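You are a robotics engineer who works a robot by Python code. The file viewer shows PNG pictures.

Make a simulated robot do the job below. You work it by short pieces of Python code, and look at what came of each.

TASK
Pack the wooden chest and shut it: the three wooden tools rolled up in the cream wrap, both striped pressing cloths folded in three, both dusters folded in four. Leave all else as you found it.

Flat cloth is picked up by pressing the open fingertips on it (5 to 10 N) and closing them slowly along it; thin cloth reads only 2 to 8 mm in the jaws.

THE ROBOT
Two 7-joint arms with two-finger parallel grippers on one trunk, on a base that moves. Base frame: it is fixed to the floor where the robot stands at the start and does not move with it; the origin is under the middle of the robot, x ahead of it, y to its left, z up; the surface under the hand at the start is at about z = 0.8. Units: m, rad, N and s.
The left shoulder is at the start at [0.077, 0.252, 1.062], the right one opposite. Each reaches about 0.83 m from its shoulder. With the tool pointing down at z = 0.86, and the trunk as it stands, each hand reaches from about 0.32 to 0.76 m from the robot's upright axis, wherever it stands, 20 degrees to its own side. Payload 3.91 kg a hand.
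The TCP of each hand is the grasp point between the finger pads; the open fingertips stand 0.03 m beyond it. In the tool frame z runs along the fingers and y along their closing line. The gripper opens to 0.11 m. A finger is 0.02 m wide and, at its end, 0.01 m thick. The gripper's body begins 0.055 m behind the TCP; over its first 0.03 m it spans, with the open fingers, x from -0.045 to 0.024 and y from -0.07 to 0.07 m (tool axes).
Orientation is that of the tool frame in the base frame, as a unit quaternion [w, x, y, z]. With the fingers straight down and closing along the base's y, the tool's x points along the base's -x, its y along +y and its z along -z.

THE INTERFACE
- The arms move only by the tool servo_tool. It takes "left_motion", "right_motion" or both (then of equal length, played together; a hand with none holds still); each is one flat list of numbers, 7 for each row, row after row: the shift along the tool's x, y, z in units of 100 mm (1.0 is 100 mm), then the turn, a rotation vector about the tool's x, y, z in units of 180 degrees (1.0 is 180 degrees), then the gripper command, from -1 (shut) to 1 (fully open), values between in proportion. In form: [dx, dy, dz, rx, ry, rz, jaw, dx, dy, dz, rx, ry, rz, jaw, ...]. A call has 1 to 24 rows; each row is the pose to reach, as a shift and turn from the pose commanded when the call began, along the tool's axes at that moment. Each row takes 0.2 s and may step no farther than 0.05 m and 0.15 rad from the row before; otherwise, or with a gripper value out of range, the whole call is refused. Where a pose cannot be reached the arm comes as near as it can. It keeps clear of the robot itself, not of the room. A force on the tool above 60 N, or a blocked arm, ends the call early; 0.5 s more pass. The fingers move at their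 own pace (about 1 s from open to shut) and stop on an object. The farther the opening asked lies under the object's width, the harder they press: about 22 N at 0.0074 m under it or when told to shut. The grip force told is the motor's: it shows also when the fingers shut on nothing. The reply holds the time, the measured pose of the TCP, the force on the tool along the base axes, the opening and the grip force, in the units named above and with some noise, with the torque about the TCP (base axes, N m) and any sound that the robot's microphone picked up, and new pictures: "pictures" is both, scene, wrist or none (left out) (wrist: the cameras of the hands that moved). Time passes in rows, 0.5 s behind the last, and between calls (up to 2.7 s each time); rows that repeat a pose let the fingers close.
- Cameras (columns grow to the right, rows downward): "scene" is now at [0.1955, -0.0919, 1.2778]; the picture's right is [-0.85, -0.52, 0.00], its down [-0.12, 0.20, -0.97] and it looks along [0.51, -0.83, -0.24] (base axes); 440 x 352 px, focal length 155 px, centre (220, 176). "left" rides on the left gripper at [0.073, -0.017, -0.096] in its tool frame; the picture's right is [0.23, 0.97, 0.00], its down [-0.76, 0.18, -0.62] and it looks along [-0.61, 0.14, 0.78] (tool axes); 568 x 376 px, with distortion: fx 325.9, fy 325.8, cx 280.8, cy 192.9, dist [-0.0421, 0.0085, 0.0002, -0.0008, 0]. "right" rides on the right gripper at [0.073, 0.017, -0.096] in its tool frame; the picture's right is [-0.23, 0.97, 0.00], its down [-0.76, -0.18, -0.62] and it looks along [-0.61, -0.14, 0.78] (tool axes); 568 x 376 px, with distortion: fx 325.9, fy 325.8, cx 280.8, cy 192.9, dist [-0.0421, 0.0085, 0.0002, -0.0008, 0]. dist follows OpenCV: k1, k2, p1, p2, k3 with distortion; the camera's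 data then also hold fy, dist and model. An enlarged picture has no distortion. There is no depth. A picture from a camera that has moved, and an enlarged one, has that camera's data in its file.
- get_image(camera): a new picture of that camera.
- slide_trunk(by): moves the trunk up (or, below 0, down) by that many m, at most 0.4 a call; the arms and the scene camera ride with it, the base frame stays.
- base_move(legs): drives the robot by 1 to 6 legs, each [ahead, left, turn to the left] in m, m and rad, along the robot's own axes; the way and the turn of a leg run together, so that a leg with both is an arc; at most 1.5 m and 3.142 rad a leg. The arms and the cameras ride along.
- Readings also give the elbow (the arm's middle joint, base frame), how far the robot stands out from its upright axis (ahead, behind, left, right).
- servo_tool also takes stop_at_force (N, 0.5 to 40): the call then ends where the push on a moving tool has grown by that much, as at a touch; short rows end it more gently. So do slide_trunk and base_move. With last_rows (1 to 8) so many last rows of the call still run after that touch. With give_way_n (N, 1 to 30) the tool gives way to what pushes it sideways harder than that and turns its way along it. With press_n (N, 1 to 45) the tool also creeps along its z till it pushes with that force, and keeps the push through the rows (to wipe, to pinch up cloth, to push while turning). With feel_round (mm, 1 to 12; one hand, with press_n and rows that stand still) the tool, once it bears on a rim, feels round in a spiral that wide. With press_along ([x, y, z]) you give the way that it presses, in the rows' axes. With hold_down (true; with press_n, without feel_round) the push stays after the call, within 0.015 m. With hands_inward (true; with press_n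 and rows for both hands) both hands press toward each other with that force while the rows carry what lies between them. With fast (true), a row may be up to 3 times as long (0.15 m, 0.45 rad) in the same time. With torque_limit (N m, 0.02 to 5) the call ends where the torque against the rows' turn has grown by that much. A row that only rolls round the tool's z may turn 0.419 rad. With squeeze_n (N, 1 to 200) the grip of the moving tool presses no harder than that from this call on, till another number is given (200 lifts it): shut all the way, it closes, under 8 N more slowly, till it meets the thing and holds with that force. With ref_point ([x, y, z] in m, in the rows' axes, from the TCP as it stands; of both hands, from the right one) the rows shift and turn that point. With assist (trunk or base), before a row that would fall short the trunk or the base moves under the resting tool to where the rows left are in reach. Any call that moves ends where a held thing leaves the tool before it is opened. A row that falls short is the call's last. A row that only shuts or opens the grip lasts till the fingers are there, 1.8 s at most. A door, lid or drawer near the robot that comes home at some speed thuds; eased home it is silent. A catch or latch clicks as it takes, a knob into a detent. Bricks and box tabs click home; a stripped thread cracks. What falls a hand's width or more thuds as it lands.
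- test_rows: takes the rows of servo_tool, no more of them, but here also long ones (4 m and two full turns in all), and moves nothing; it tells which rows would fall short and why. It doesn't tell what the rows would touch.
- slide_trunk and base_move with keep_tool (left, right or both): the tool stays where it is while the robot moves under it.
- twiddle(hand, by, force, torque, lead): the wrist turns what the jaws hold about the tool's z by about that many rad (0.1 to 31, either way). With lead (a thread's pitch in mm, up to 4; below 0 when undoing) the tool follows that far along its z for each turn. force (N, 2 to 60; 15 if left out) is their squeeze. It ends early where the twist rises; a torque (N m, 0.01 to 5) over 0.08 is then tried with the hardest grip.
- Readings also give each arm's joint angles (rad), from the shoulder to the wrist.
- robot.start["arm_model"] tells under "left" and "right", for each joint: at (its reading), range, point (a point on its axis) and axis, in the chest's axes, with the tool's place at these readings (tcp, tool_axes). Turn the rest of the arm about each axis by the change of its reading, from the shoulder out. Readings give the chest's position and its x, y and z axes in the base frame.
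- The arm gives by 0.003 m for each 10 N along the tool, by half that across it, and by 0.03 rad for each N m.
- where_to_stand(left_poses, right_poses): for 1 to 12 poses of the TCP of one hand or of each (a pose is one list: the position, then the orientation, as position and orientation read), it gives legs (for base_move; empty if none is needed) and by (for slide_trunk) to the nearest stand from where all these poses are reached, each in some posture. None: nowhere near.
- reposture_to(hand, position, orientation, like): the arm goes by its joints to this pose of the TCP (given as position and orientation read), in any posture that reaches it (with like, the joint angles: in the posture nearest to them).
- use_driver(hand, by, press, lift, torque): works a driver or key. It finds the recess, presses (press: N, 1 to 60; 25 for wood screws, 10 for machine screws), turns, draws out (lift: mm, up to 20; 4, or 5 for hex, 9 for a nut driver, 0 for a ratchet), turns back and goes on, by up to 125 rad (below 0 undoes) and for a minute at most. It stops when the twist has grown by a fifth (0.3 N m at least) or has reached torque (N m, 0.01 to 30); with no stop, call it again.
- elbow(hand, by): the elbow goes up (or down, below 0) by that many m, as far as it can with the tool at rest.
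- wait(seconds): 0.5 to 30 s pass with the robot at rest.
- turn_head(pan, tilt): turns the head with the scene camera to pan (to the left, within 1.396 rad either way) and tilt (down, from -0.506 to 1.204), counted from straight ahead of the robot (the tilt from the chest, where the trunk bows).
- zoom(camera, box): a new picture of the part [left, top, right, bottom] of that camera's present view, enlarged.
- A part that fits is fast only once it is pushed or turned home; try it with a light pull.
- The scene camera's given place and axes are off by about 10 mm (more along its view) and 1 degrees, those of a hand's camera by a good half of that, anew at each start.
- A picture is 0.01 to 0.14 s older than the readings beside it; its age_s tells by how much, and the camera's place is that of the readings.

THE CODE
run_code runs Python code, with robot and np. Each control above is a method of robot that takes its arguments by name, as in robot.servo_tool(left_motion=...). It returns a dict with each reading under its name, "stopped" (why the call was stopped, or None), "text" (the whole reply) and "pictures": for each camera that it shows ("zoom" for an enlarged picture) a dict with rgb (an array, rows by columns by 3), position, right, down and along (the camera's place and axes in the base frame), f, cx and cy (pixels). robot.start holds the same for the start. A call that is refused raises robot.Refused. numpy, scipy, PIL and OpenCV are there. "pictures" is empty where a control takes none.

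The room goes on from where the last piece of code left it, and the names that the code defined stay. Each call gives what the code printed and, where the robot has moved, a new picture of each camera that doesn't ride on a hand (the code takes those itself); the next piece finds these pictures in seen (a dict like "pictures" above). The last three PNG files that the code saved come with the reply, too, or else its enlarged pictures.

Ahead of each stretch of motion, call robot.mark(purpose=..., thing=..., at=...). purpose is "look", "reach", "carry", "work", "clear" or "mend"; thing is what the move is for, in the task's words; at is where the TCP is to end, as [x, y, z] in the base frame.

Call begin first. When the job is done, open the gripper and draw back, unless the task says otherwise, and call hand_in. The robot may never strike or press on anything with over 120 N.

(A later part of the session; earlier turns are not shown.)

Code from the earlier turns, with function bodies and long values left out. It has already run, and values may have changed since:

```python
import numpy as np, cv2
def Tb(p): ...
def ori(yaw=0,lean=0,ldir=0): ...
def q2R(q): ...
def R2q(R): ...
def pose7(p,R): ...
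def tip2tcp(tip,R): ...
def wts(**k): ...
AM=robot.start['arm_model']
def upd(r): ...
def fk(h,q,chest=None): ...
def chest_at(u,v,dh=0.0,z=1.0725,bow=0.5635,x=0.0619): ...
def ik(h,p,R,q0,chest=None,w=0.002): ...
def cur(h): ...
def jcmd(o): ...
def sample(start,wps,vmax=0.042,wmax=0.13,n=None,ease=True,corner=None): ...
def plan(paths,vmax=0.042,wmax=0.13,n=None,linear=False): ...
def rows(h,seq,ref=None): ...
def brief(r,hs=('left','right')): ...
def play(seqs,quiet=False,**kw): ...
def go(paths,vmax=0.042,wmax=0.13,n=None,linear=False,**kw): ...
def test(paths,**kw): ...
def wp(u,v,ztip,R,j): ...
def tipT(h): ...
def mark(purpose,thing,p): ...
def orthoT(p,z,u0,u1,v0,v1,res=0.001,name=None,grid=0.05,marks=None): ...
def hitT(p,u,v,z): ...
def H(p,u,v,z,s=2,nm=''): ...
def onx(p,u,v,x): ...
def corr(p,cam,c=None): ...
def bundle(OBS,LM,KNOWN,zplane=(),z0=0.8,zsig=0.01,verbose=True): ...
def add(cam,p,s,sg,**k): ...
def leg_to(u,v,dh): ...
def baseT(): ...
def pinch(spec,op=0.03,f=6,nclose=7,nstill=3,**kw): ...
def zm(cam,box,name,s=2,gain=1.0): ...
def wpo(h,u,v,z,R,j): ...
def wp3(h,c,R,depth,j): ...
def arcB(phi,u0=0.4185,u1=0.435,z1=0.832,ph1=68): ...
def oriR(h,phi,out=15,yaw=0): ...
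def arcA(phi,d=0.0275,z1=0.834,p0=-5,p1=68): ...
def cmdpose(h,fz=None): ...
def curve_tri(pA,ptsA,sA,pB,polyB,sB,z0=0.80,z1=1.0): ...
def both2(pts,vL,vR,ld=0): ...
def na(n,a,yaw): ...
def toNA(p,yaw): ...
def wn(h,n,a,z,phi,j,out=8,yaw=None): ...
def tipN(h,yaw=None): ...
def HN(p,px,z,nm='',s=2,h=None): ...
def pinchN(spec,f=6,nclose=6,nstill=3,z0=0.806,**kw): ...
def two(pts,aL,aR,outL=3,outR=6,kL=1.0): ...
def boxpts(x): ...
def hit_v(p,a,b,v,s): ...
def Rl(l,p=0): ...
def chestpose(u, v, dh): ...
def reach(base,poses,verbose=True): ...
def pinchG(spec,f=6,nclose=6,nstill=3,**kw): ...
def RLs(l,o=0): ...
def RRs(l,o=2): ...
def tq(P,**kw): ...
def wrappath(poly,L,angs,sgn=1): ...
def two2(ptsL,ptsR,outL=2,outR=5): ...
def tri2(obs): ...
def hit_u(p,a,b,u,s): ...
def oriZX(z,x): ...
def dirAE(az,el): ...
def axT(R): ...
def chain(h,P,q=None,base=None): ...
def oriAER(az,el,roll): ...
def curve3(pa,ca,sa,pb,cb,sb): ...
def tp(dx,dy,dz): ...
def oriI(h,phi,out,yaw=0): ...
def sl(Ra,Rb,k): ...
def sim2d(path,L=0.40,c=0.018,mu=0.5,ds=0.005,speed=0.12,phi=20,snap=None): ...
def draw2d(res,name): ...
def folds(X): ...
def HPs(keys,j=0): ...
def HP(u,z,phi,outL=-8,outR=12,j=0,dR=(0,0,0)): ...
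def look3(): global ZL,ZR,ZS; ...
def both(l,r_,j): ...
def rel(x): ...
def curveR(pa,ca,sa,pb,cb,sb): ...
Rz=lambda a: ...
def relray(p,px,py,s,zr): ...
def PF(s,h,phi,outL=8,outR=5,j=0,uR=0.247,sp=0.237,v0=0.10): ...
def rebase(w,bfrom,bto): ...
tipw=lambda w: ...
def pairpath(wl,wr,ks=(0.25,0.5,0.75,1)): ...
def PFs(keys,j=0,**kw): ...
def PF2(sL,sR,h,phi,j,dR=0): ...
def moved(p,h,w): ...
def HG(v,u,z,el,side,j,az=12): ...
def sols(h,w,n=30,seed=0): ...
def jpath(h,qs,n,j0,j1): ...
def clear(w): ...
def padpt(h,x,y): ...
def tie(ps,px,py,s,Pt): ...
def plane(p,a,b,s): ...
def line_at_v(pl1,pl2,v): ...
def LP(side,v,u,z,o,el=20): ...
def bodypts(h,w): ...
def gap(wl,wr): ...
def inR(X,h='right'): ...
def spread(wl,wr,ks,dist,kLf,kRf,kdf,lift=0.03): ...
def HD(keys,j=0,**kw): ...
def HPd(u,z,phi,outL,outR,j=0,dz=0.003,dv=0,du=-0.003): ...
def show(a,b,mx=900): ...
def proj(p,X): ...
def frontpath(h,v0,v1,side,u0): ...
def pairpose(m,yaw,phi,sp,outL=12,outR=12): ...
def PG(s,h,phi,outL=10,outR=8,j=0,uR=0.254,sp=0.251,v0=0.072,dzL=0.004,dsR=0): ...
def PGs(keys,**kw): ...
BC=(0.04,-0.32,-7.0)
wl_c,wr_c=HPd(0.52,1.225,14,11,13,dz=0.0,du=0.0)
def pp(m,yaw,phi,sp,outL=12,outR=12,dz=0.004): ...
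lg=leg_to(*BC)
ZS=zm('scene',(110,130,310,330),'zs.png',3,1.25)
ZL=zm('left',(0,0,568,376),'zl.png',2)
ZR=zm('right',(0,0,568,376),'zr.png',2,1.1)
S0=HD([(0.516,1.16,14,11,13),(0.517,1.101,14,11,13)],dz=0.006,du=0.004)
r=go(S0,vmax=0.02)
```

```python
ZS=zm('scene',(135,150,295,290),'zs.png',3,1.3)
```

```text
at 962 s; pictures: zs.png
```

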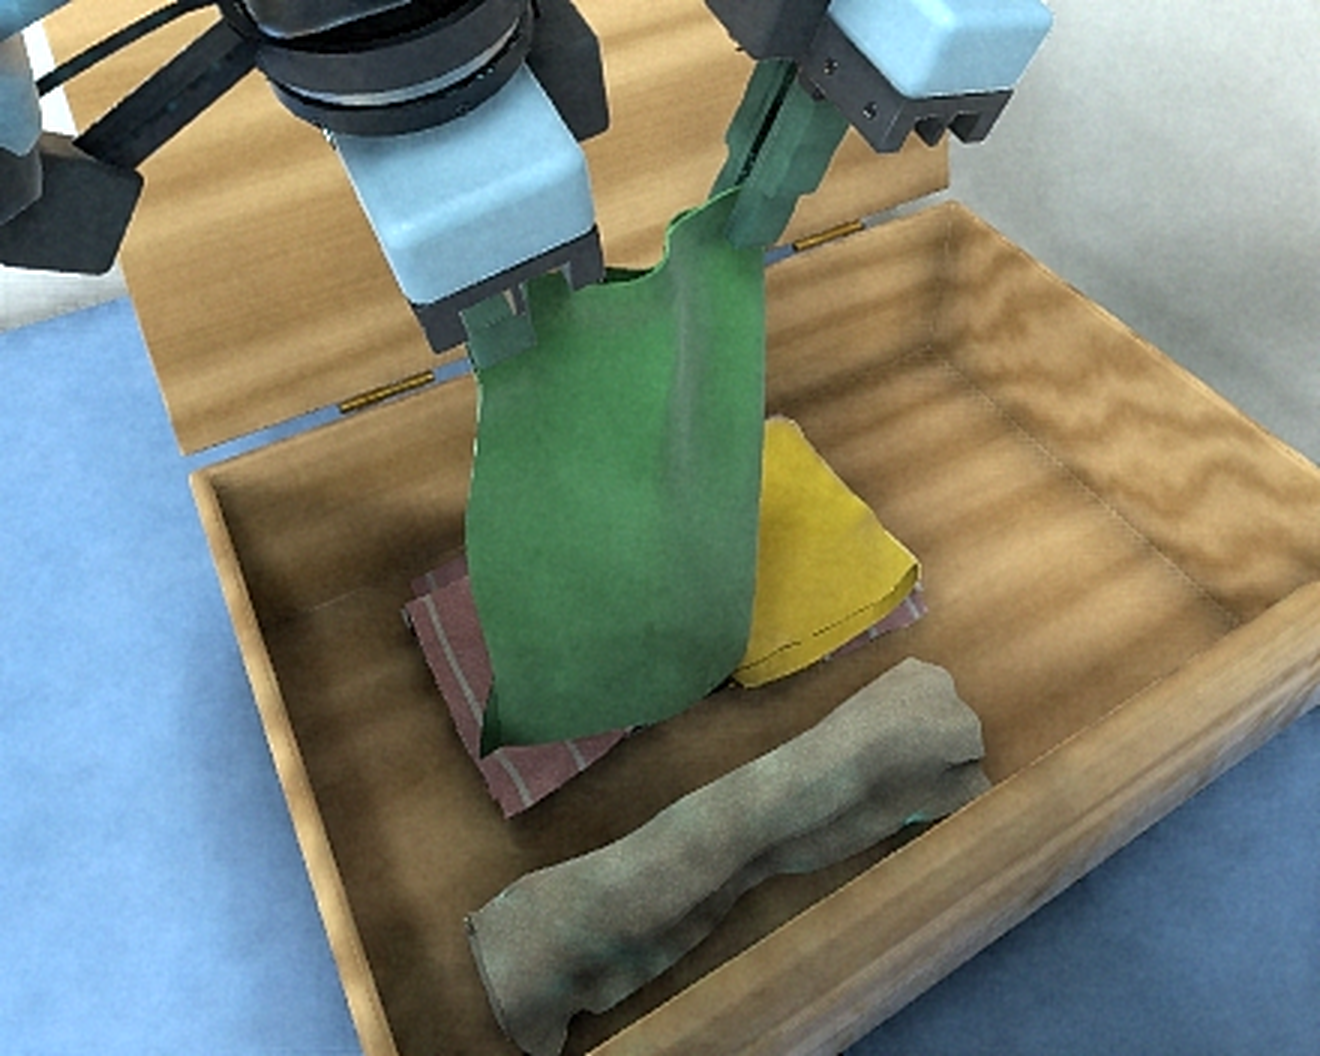

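```python
H(ZS,481,757,0.844,3,'hemL');H(ZS,560,741,0.845,3,'hemM');H(ZS,660,720,0.842,3,'hemM2'); H(ZS,742,668,0.843,3,'hemR')
for a,b,z in[(508,817,.82),(610,748,.823),(730,685,.826)]: H(ZS,a,b,z,3,'pile near')
```

```text
hemL [ 0.5349 -0.4399  0.844 ]
hemM [ 0.524  -0.4741  0.845 ]
hemM2 [ 0.5124 -0.52    0.842 ]
hemR [ 0.5164 -0.5676  0.843 ]
pile near [ 0.5162 -0.4435  0.82  ]
pile near [ 0.5216 -0.4979  0.823 ]
pile near [ 0.5206 -0.5639  0.826 ]
at 962 s; pictures: none, as the robot has not moved
```

```python
S=HD([(0.523,1.091,14,11,13),(0.527,1.078,14,11,13),(0.558,1.052,16,11,13),(0.603,1.010,19,10,13),(0.652,0.963,23,9,13)],dz=0.005,du=0.003)
mark('work','green duster',S['left'][-1][0])
r=go(S,vmax=0.014)
ZS=zm('scene',(135,150,295,290),'zs.png',3,1.3)
ZL=zm('left',(0,0,568,376),'zl.png',2)
ZR=zm('right',(0,0,568,376),'zr.png',2,1.1)
```

```text
t=965.5 
 left T[ 0.6403 -0.4533  0.9903] z^[ 0.39 -0.16 -0.91] open 0.0027 grip 21.7 F[-0.9  3.2  2.4] q[ 1.92  0.04 -1.55  1.19  1.18 -1.31 -0.27] elbowT[ 0.45 -0.14  1.16]
 right T[ 0.6491 -0.5729  0.9982] z^[ 0.38  0.23 -0.9 ] open 0.0029 grip 22.1 F[-0.8 -0.1  0. ] q[ 2.02  0.63 -1.69  1.44  1.56 -1.04 -0.92] elbowT[ 0.32 -0.78  1.19]
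  > left joints allow a turn about the tool's z of: [2.793, -3.665]
  > right joints allow a turn about the tool's z of: [3.84, -2.094]
 rows 14 err 0.0010
at 966 s; pictures: scene, zs.png, zl.png, zr.png
```

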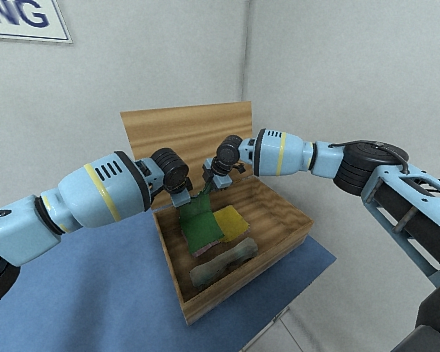

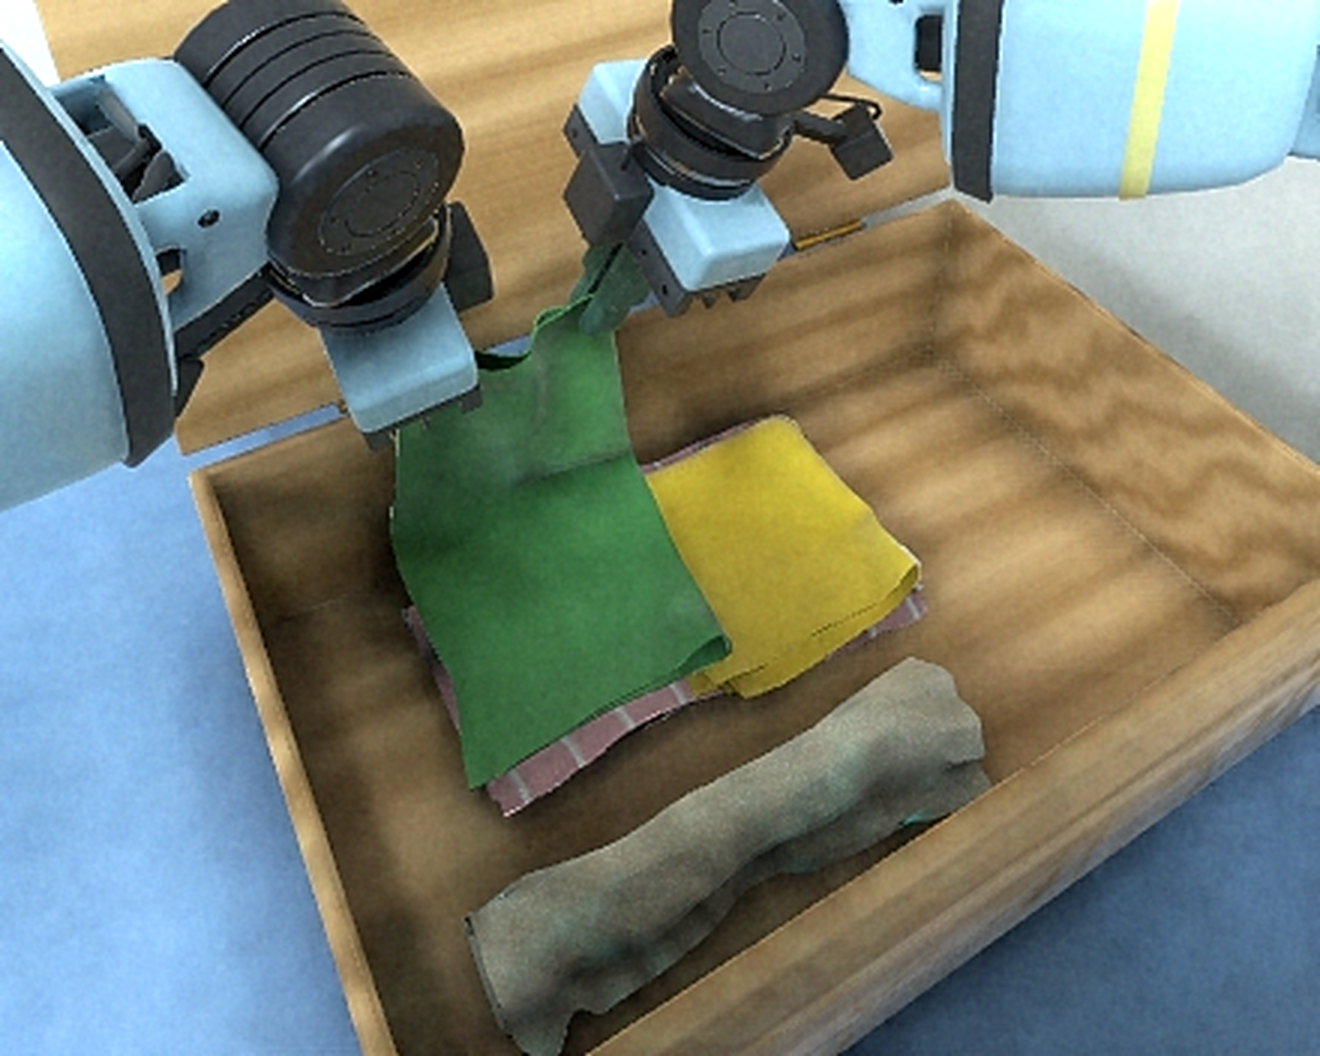

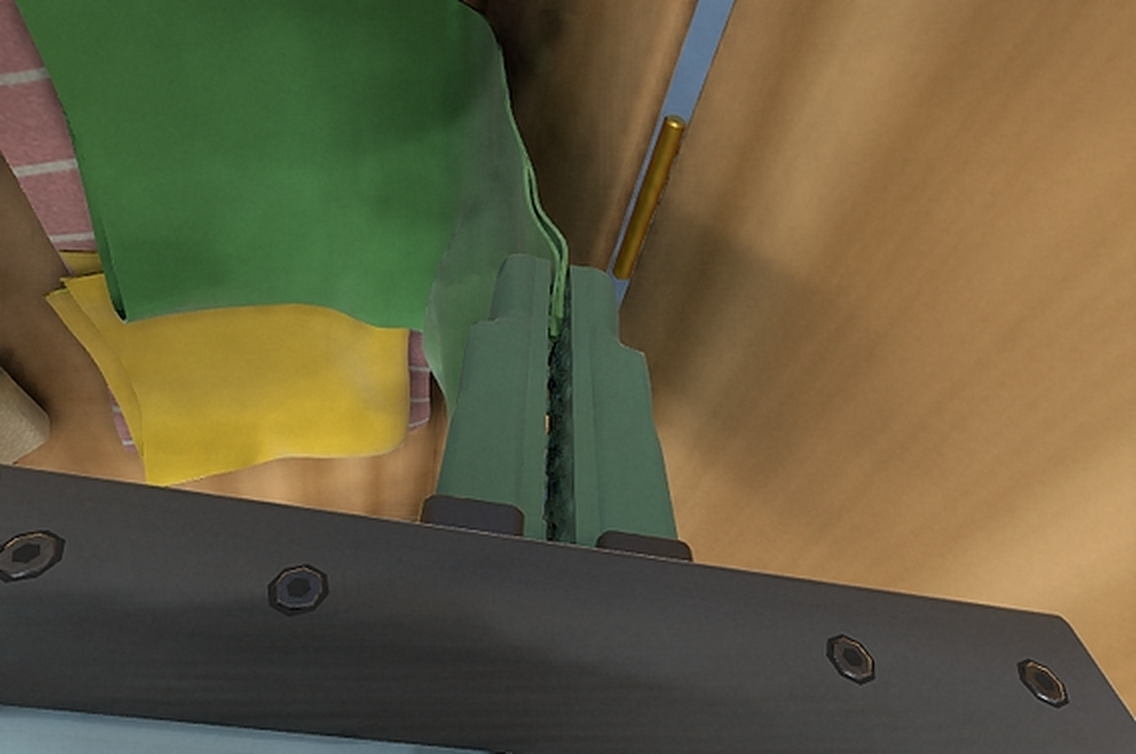

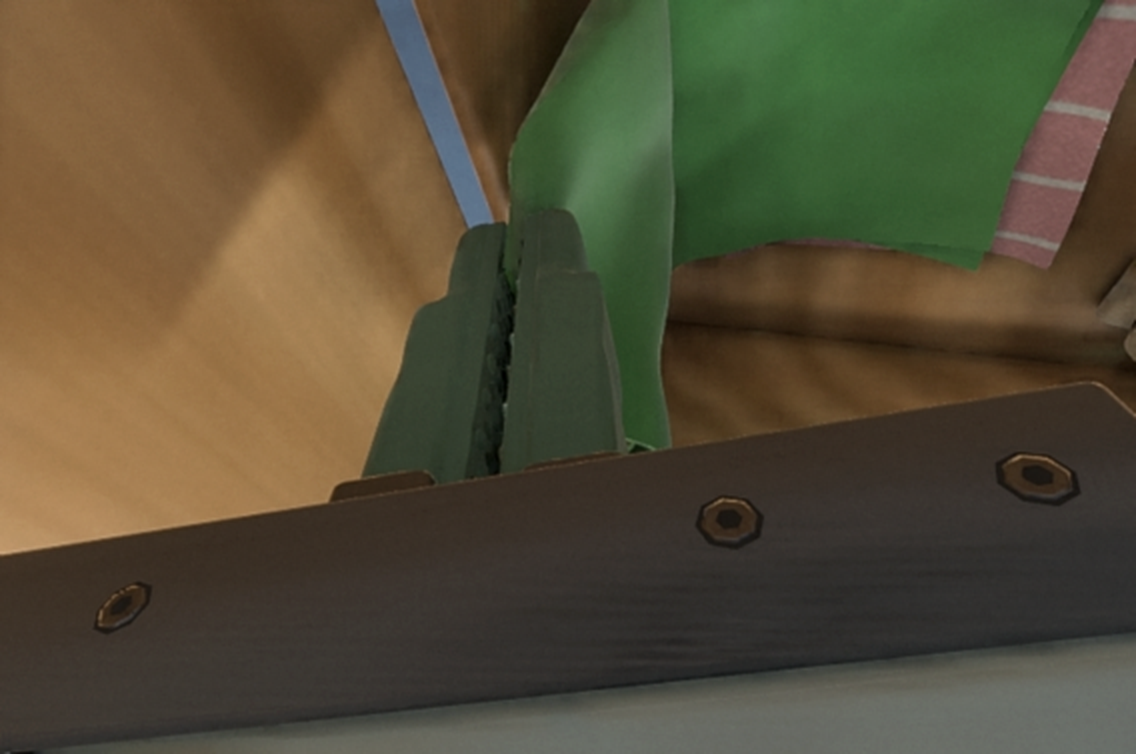

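```python
print(tri2([(ZS,470,789,3),(ZR,979,269,2)]),tri2([(ZS,730,645,3),(ZL,125,322,2)]))
H(ZR,990,252,0.82,2,'top-layer L');H(ZR,800,240,0.824,2,'left edge');H(ZL,300,304,0.836,2,'right edge');H(ZL,50,85,0.824,2,'hem mid')
# camera box (0.04 cube behind the lens)
def campts(h,w):
    sg=-1 if h=='left' else 1
    c=np.array([0.073,0.017*sg,-0.096]); al=np.array([-0.61,-0.14*sg,0.78]); rt=np.array([-0.23*sg,0.97,0]); dn=np.array([-0.76,-0.18*sg,-0.62])
    g=np.linspace(-0.021,0.021,7)
    Pn=np.array([c+a*rt+b*dn-d*al for a in g for b in g for d in np.linspace(-0.002,0.036,7)])
    return np.array([Tb(x) for x in w[0]+w[1].apply(Pn)])
def rimclear(w):
    X=campts('left',w); dv=np.maximum(np.maximum(-0.371-X[:,1],X[:,1]+0.361),0); dz=np.maximum(X[:,2]-0.93,0); return np.hypot(dv,dz).min().round(4)
for v,out,phi,z in [(-0.452,-5,25,0.84),(-0.452,-8,25,0.84),(-0.452,-5,20,0.84),(-0.452,0,18,0.842),(-0.456,-6,25,0.84),(-0.456,0,26,0.86),(-0.456,4,25,0.898)]:
    print(v,out,phi,z,rimclear(wp(0.55,v,z,oriR('left',phi,out),0)))
```

```text
(array([ 0.54  , -0.433 ,  0.8158]), [0.001, 0.001]) (array([ 0.5368, -0.5737,  0.8321]), [0.0007, 0.0007])
top-layer L [ 0.5402 -0.4456  0.82  ]
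left edge [ 0.6151 -0.4498  0.824 ]
right edge [ 0.6037 -0.5676  0.836 ]
hem mid [ 0.5386 -0.4817  0.824 ]
-0.452 -5 25 0.84 0.0063
-0.452 -8 25 0.84 0.0137
-0.452 -5 20 0.84 0.0108
-0.452 0 18 0.842 0.0053
-0.456 -6 25 0.84 0.0122
-0.456 0 26 0.86 0.0124
-0.456 4 25 0.898 0.0462
at 966 s; pictures: none, as the robot has not moved
```

```python
def G2(u,z,pl,pr,ol,orr,j=0,dz=0.006,du=-0.002,vl=-0.457,vr=-0.565):
    return wp(u,vl,z,oriR('left',pl,ol),j), wpo('right',u+du,vr,z+dz,oriR('right',pr,orr),j)
Q=[G2(0.658,0.951,24,25,8,13,dz=0.005,du=0.002),G2(0.648,0.935,24,25,6,13,dz=0.005,du=0.001),G2(0.61,0.897,24,27,1,14,du=0),G2(0.566,0.856,24,28,-5,14)]
print([(gap(*q),rimclear(q[0])) for q in Q])
P={'left':[q[0] for q in Q],'right':[q[1] for q in Q]}
mark('work','green duster',P['left'][-1][0])
r=go(P,vmax=0.013)
ZS=zm('scene',(135,170,295,310),'zs.png',3,1.3)
ZL=zm('left',(0,0,568,376),'zl.png',2)
ZR=zm('right',(0,0,568,376),'zr.png',2,1.1)
```

```text
[(np.float64(0.051), np.float64(0.0946)), (np.float64(0.048), np.float64(0.0817)), (np.float64(0.042), np.float64(0.0508)), (np.float64(0.031), np.float64(0.0218))]
t=968.9 
 left T[ 0.5535 -0.459   0.8838] z^[ 0.4   0.09 -0.91] open 0.0027 grip 22.1 F[-0.6  3.8  2.6] q[ 1.79 -0.09 -1.74  1.29  1.03 -1.47  0.04] elbowT[ 0.44 -0.18  1.12]
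 right T[ 0.5557 -0.572   0.8898] z^[ 0.46  0.23 -0.86] open 0.0029 grip 21.7 F[-0.3  0.1 -0.1] q[ 1.85  0.83 -1.81  1.86  1.08 -0.81 -0.54] elbowT[ 0.27 -0.83  1.14]
  > left joints allow a turn about the tool's z of: [3.142, -3.491]
  > right joints allow a turn about the tool's z of: [2.443, -2.793]
 rows 12 err 0.0010
at 969 s; pictures: scene, zs.png, zl.png, zr.png
```

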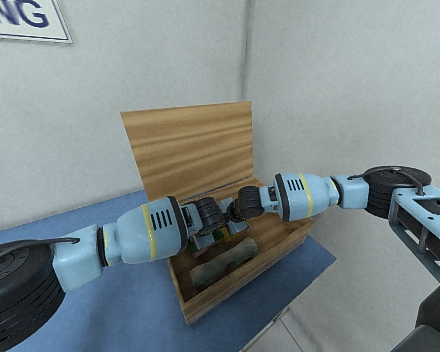

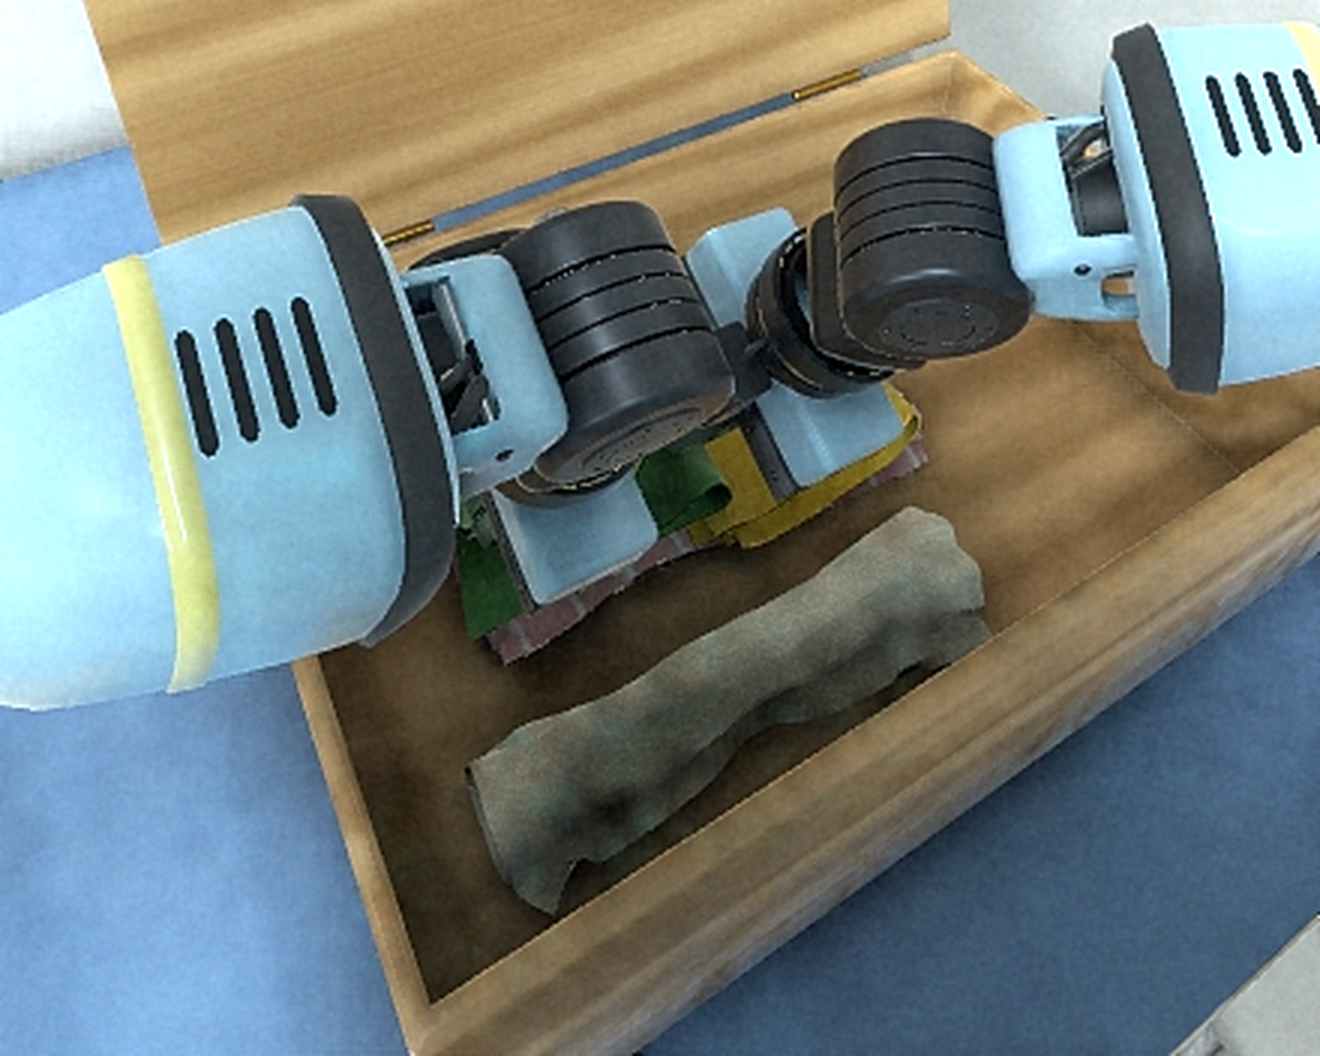

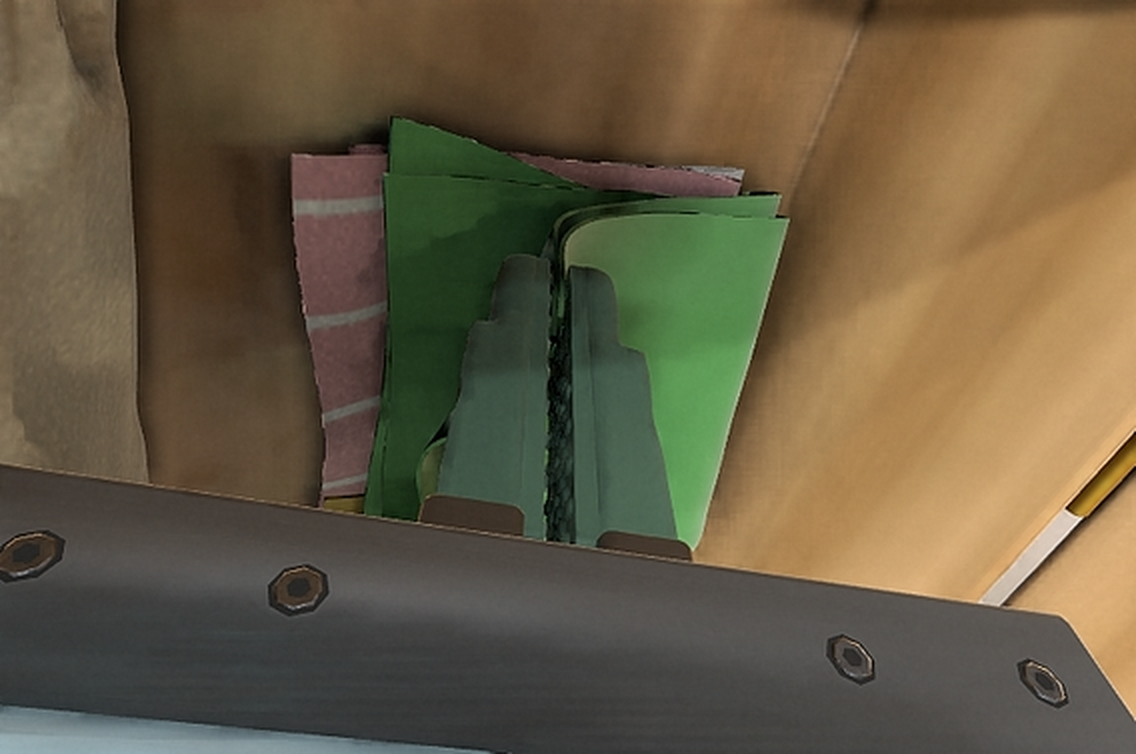

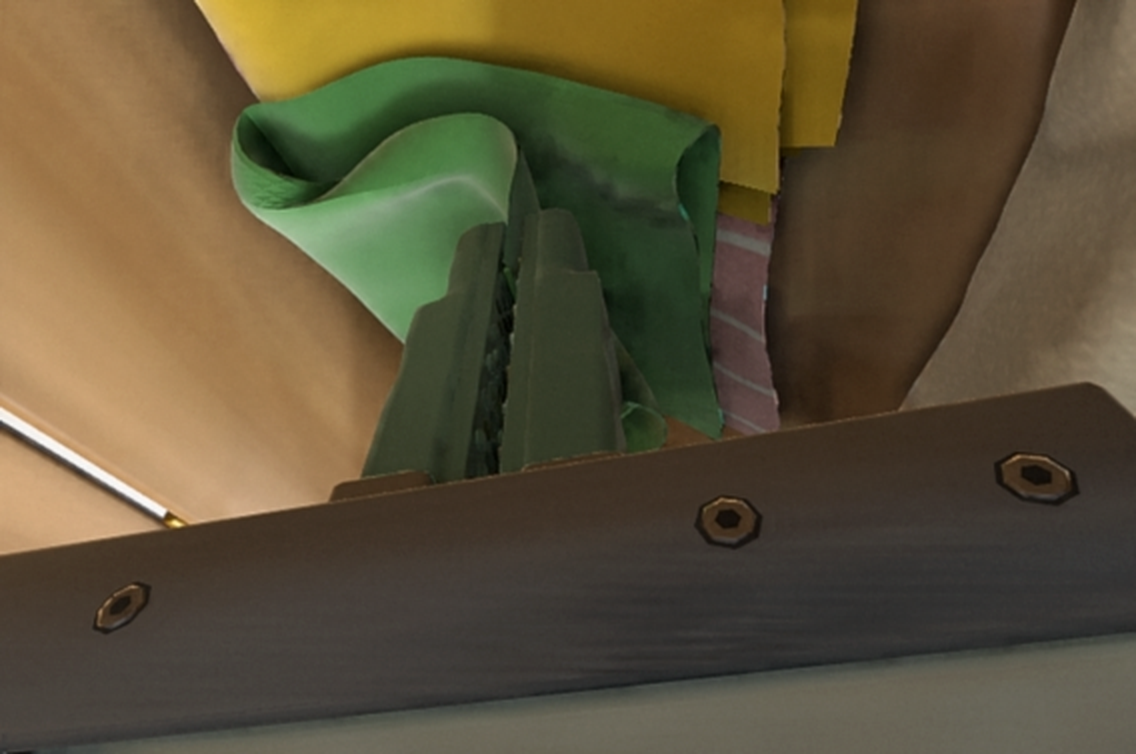

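```python
H(ZL,387,175,0.82,2,'hemL top');H(ZL,392,117,0.816,2,'hemL bot');H(ZL,790,217,0.826,2,'foldL'); H(ZR,718,135,0.833,2,'hemR');H(ZR,233,150,0.838,2,'foldR')
Q=[G2(0.559,0.846,24,29,-6,14,dz=0.008,du=-0.005,vl=-0.456,vr=-0.566),G2(0.554,0.838,24,30,-7,14,dz=0.009,du=-0.007,vl=-0.456,vr=-0.566)]
print([(gap(*q),rimclear(q[0])) for q in Q])
r=go({'left':[q[0] for q in Q],'right':[q[1] for q in Q]},vmax=0.008)
kk=dict(dz=0.009,du=-0.007,vl=-0.456,vr=-0.566)
Q=[G2(0.553,0.839,24,30,-7,14,0.009,**kk),G2(0.544,0.847,25,31,-7,14,0.014,**kk),G2(0.528,0.868,26,31,-6,14,0.02,**kk),G2(0.513,0.903,25,28,-2,14,0.02,**kk)]
print([(gap(*q),rimclear(q[0])) for q in Q])
mark('clear','green duster',Q[-1][0][0])
r=go({'left':[q[0] for q in Q],'right':[q[1] for q in Q]},vmax=0.012)
ZL=zm('left',(0,0,568,376),'zl.png',2)
ZR=zm('right',(0,0,568,376),'zr.png',2,1.1)
```

```text
hemL top [ 0.5359 -0.4437  0.82  ]
hemL bot [ 0.537  -0.4315  0.816 ]
foldL [ 0.6631 -0.4432  0.826 ]
hemR [ 0.5387 -0.5768  0.833 ]
foldR [ 0.6904 -0.566   0.838 ]
[(np.float64(0.031), np.float64(0.0166)), (np.float64(0.029), np.float64(0.0144))]
t=969.9 
 left T[ 0.542  -0.46    0.8654] z^[ 0.4   0.12 -0.91] open 0.0027 grip 21.9 F[-0.4  3.7  2.5] q[ 1.77 -0.11 -1.78  1.28  1.03 -1.47  0.08] elbowT[ 0.43 -0.18  1.11]
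 right T[ 0.5374 -0.5738  0.8757] z^[ 0.49  0.24 -0.84] open 0.0029 grip 22.2 F[-0.4 -0.3 -0.1] q[ 1.8   0.88 -1.81  1.92  0.96 -0.78 -0.46] elbowT[ 0.26 -0.84  1.13]
  > left joints allow a turn about the tool's z of: [3.142, -3.491]
  > right joints allow a turn about the tool's z of: [2.618, -2.793]
 rows 3 err 0.0007
[(np.float64(0.029), np.float64(0.0149)), (np.float64(0.028), np.float64(0.0187)), (np.float64(0.03), np.float64(0.0309)), (np.float64(0.038), np.float64(0.0596))]
t=971.8 
 left T[ 0.4999 -0.457   0.9291] z^[ 0.43  0.04 -0.9 ] open 0.0198 grip 0.1 F[-0.8  3.5  2.6] q[ 1.86 -0.03 -1.71  1.58  1.04 -1.56  0.22] elbowT[ 0.44 -0.16  1.14]
 right T[ 0.4969 -0.5732  0.9402] z^[ 0.46  0.24 -0.86] open 0.0198 grip 0.1 F[-0.7 -0.3 -0.5] q[ 1.93  0.98 -1.79  2.13  1.09 -0.93 -0.46] elbowT[ 0.23 -0.86  1.17]
  > left joints allow a turn about the tool's z of: [3.316, -3.491]
  > right joints allow a turn about the tool's z of: [2.618, -2.967]
 rows 7 err 0.0012
at 972 s; pictures: scene, zl.png, zr.png
```

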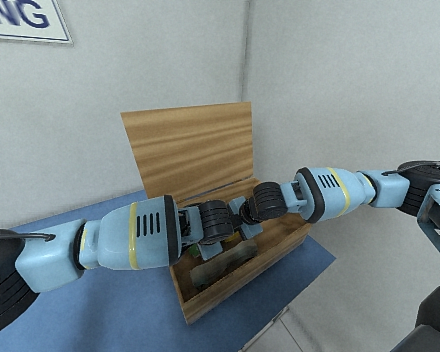

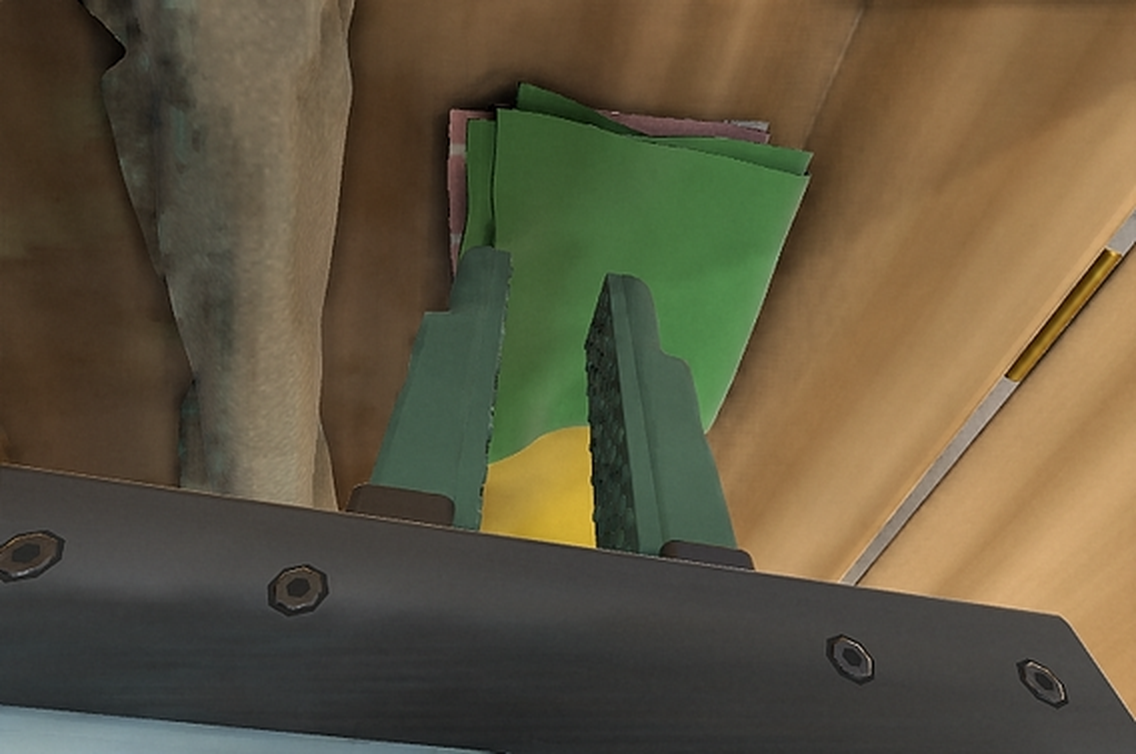

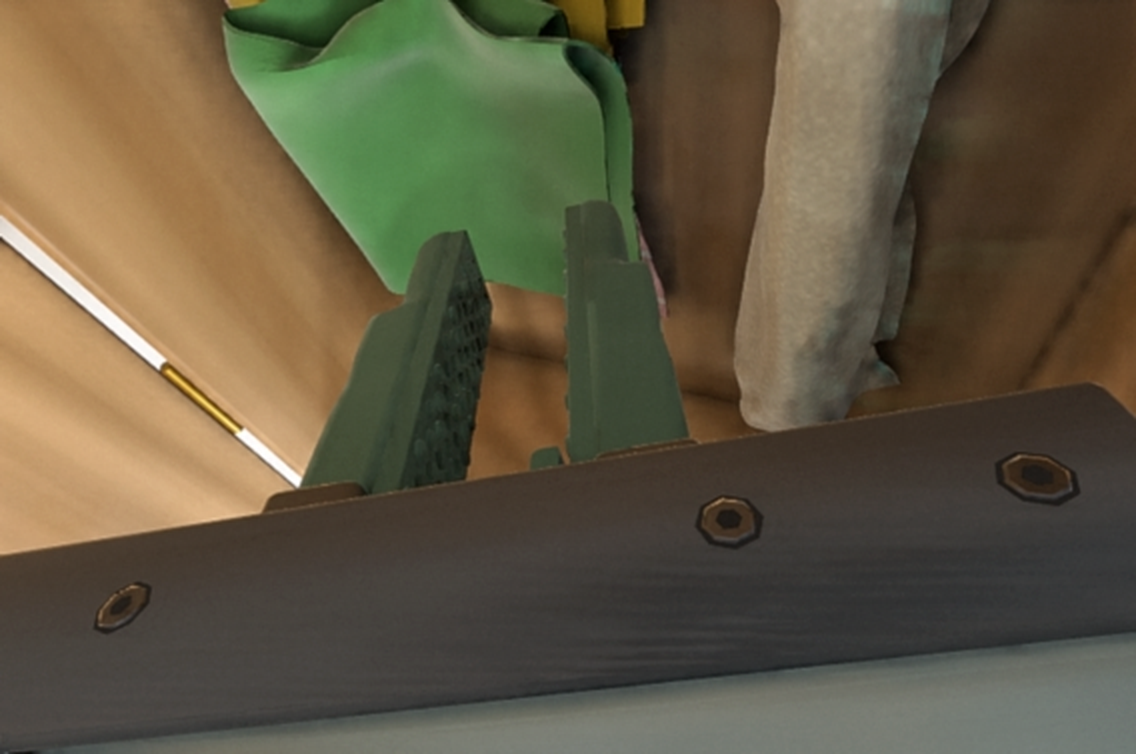

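```python
PL_=[wp(0.513,-0.45,0.97,oriR('left',22,3),0.022),wp(0.54,-0.37,1.04,oriR('left',17,22),0.03),wp(0.58,-0.28,1.08,oriR('left',12,45),0.04)]
PR_=[wp(0.495,-0.572,0.99,oriR('right',22,12),0.025),wp(0.45,-0.60,1.11,oriR('right',12,8),0.035),wp(0.40,-0.63,1.20,oriR('right',5,5),0.04)]
chain('left',PL_);chain('right',PR_)
def lidpose(th,r,v,j,tilt=0,hinge=(0.69,0.935),n0=0.0):
    t=np.radians(th); e=np.array([-np.cos(t),0,np.sin(t)]); n=np.array([np.sin(t),0,np.cos(t)])
    z=np.cos(np.radians(tilt))*np.array([0,-1,0])-np.sin(np.radians(tilt))*n
    p=np.array([hinge[0],v,hinge[1]])+r*e+n0*n
    return wp(*p,oriZX(z,-e),j)
qL=chain('left',PL_[-1:]); print('arc')
chain('left',[lidpose(103,0.22,-0.33,0.04)]+[lidpose(t,0.22,-0.385,0.02) for t in (103,85,65,45,25,10)]+[lidpose(5,0.22,-0.38,0.04,25),lidpose(0,0.22,-0.363,0.04,45)],qL)
print(AM['left']['range'])
P={'left':PL_,'right':PR_}; t=test(P,vmax=0.03)
```

```text
left [ 1.94  0.06 -1.57  1.66  1.17 -1.58  0.15] 0.0 elb [ 0.45 -0.13  1.17] wr [ 0.43 -0.44  1.17]
left [ 1.91  0.49 -1.34  1.91  1.32 -1.38 -0.09] 0.0 elb [0.44 0.01 1.17] wr [ 0.48 -0.29  1.24]
left [ 1.69  0.83 -1.05  1.85  1.7  -1.15 -0.58] 0.0 elb [0.39 0.12 1.13] wr [ 0.55 -0.12  1.23]
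right [ 2.1   0.99 -1.7   2.14  1.4  -1.14 -0.54] 0.0 elb [ 0.23 -0.86  1.2 ] wr [ 0.41 -0.62  1.19]
right [ 2.34  1.   -1.56  2.06  1.82 -1.52 -0.62] 0.0 elb [ 0.21 -0.86  1.26] wr [ 0.4  -0.63  1.32]
right [ 2.52  0.99 -1.49  1.95  2.07 -1.83 -0.64] 0.0 elb [ 0.2  -0.86  1.29] wr [ 0.38 -0.65  1.42]
left [ 1.66  0.82 -1.01  1.85  1.68 -1.17 -0.57] 0.0 elb [0.39 0.12 1.12] wr [ 0.55 -0.12  1.23]
arc
left [ 1.63  0.28 -0.6   0.72  2.18 -1.3  -1.09] 0.0 elb [ 0.44 -0.04  1.1 ] wr [ 0.74 -0.11  1.15]
left [ 1.66  0.17 -0.62  0.65  2.15 -1.23 -1.11] 0.0 elb [ 0.45 -0.08  1.1 ] wr [ 0.74 -0.16  1.15]
left [ 1.44  0.33 -0.6   1.23  2.06 -1.05 -1.14] 0.0 elb [ 0.42 -0.02  1.04] wr [ 0.67 -0.16  1.15]
left [ 1.24  0.42 -0.58  1.62  1.95 -0.93 -1.32] 0.0 elb [0.39 0.01 1.  ] wr [ 0.6  -0.16  1.13]
left [ 1.04  0.47 -0.56  1.86  1.85 -0.85 -1.62] 0.0 elb [0.34 0.03 0.95] wr [ 0.53 -0.16  1.09]
left [ 0.83  0.48 -0.55  1.95  1.8  -0.82 -2.07] 0.0 elb [0.29 0.04 0.92] wr [ 0.49 -0.16  1.03]
left [ 0.69  0.44 -0.53  1.92  1.81 -0.84 -2.5 ] 0.0 elb [0.25 0.03 0.89] wr [ 0.47 -0.16  0.97]
left [ 0.91  0.52 -0.66  2.01  1.43 -1.06 -2.11] 0.0 elb [0.31 0.05 0.93] wr [ 0.48 -0.18  1.05]
left [ 1.08  0.53 -0.79  2.05  1.23 -1.31 -1.91] 0.0 elb [0.34 0.04 0.96] wr [ 0.47 -0.21  1.09]
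[[-1.15192, 2.96706], [-0.40143, 2.56563], [-2.56563, 2.56563], [0.03491, 2.51327], [-2.86234, 2.86234], [-2.00713, 2.00713], [-3.00197, 3.00197]]
N 11 every row is in reach
at 972 s; pictures: scene
```

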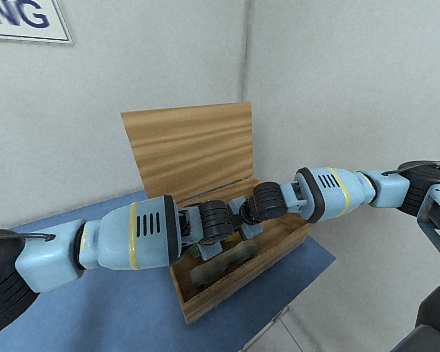

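```python
mark('clear','green duster',PR_[-1][0])
r=go(P,vmax=0.03,wmax=0.11)
ZS=zm('scene',(150,180,290,310),'zs.png',3,1.3)
ZL=zm('left',(0,0,568,376),'zl.png',2)
ZR=zm('right',(0,0,568,376),'zr.png',2,1.1)
```

```text
t=974.8 
 left T[ 0.5768 -0.2578  1.1012] z^[ 0.15 -0.71 -0.69] open 0.0397 grip 0.2 F[-0.8  2.1  0.8] q[ 1.72  0.85 -1.1   1.85  1.72 -1.12 -0.59] elbowT[0.39 0.12 1.14]
 right T[ 0.3981 -0.6324  1.2297] z^[ 0.09  0.09 -0.99] open 0.0397 grip 0.1 F[-0.4 -0.5 -0.4] q[ 2.53  1.   -1.5   1.95  2.07 -1.82 -0.64] elbowT[ 0.19 -0.86  1.29]
  > left joints allow a turn about the tool's z of: [2.443, -3.665]
  > right joints allow a turn about the tool's z of: [3.665, -2.443]
 rows 11 err 0.0016
at 975 s; pictures: scene, zs.png, zl.png, zr.png
```

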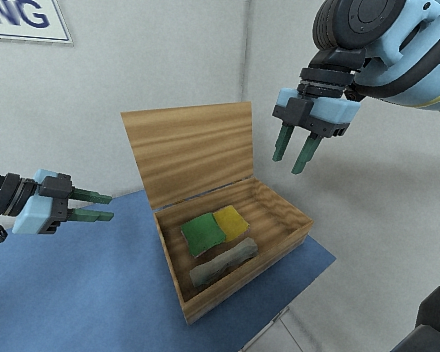

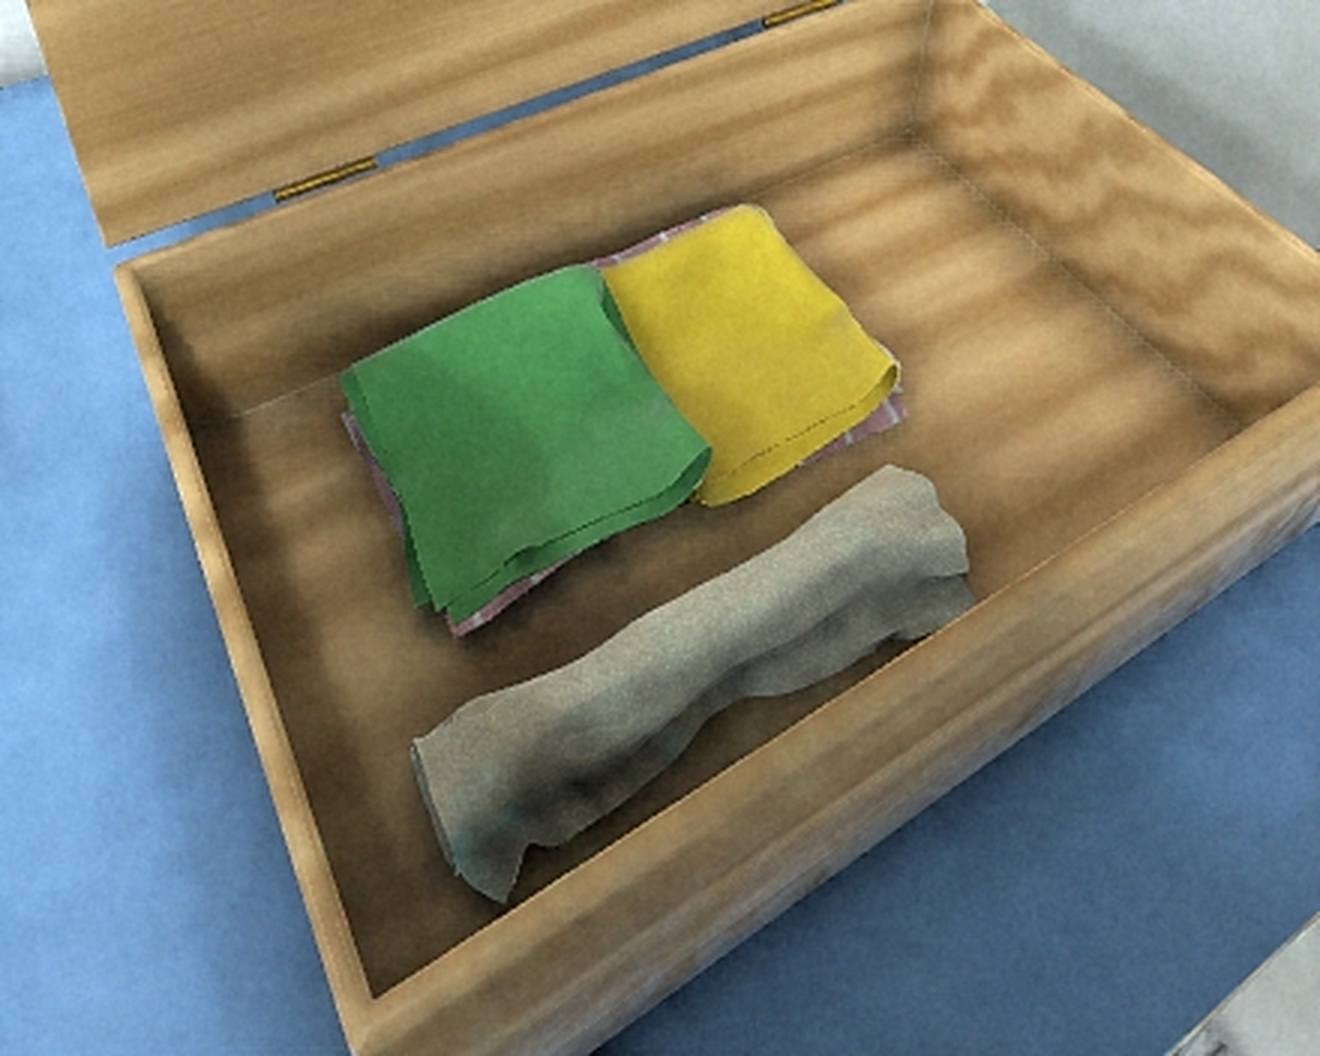

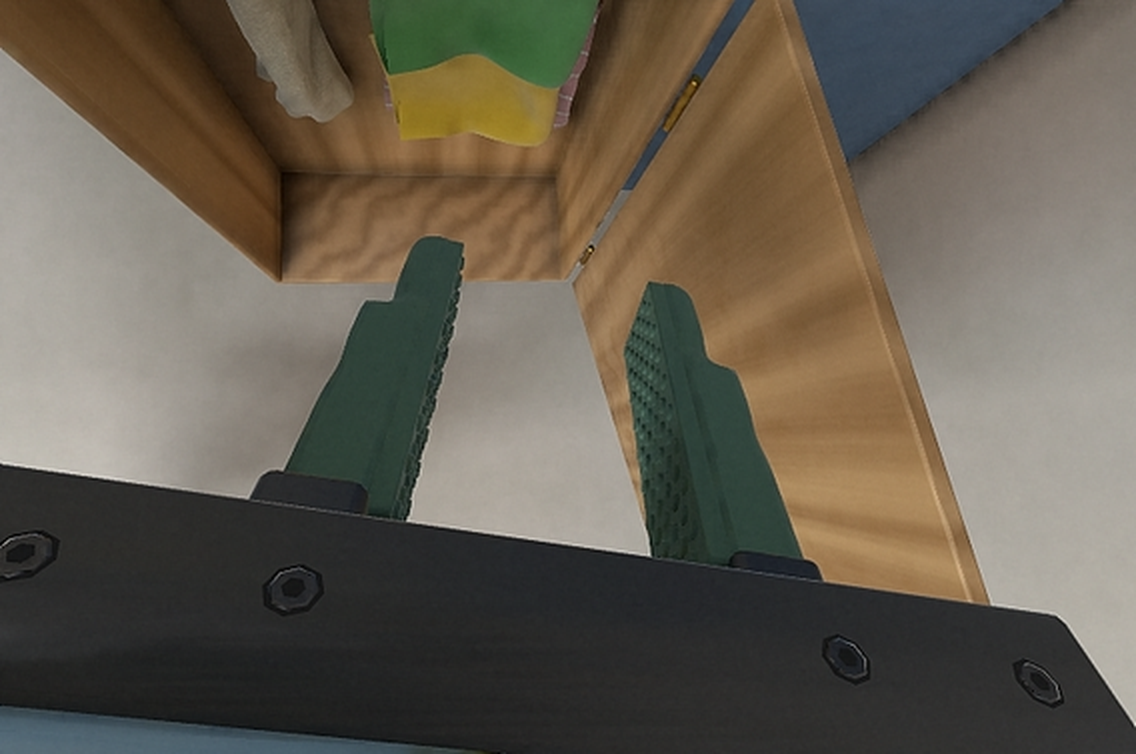

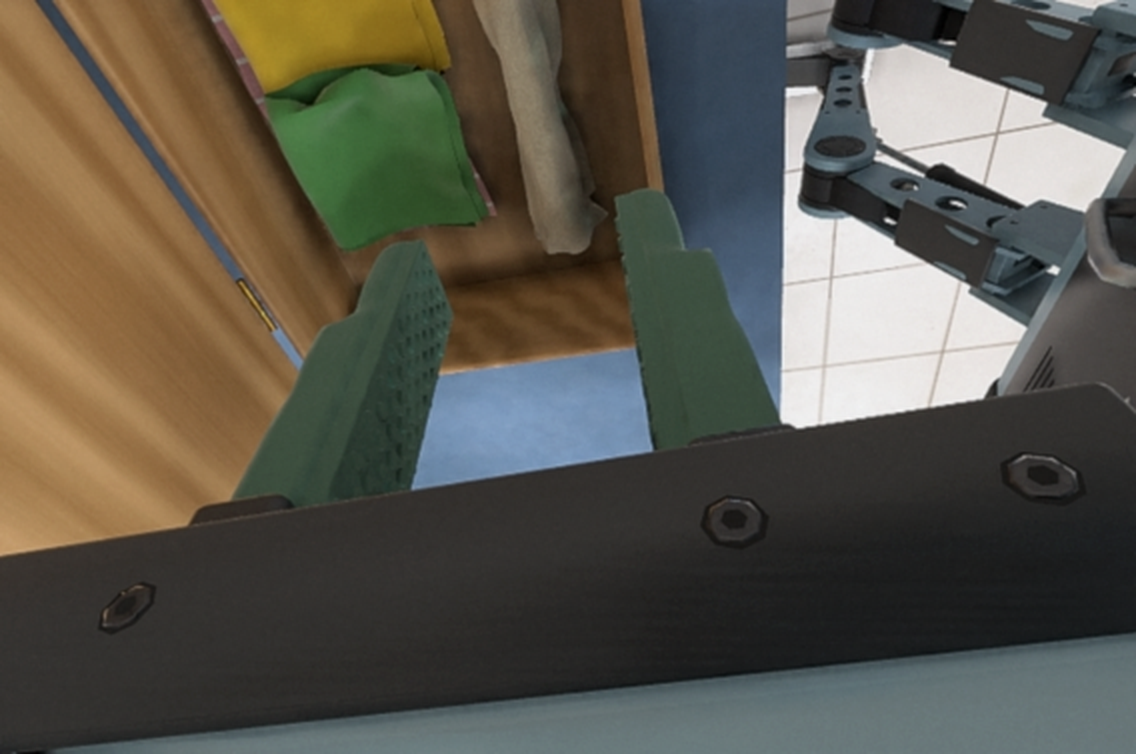

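```python
ZL0=ZL; ZR0=ZR
Z1=zm('right',(100,0,320,146),'a.png',2,1.3)
Z2=zm('left',(100,0,330,150),'b.png',2,1.2)
ZS=zm('scene',(100,90,320,266),'zs.png',3,1.2)
```

```text
at 975 s; pictures: a.png, b.png, zs.png
```

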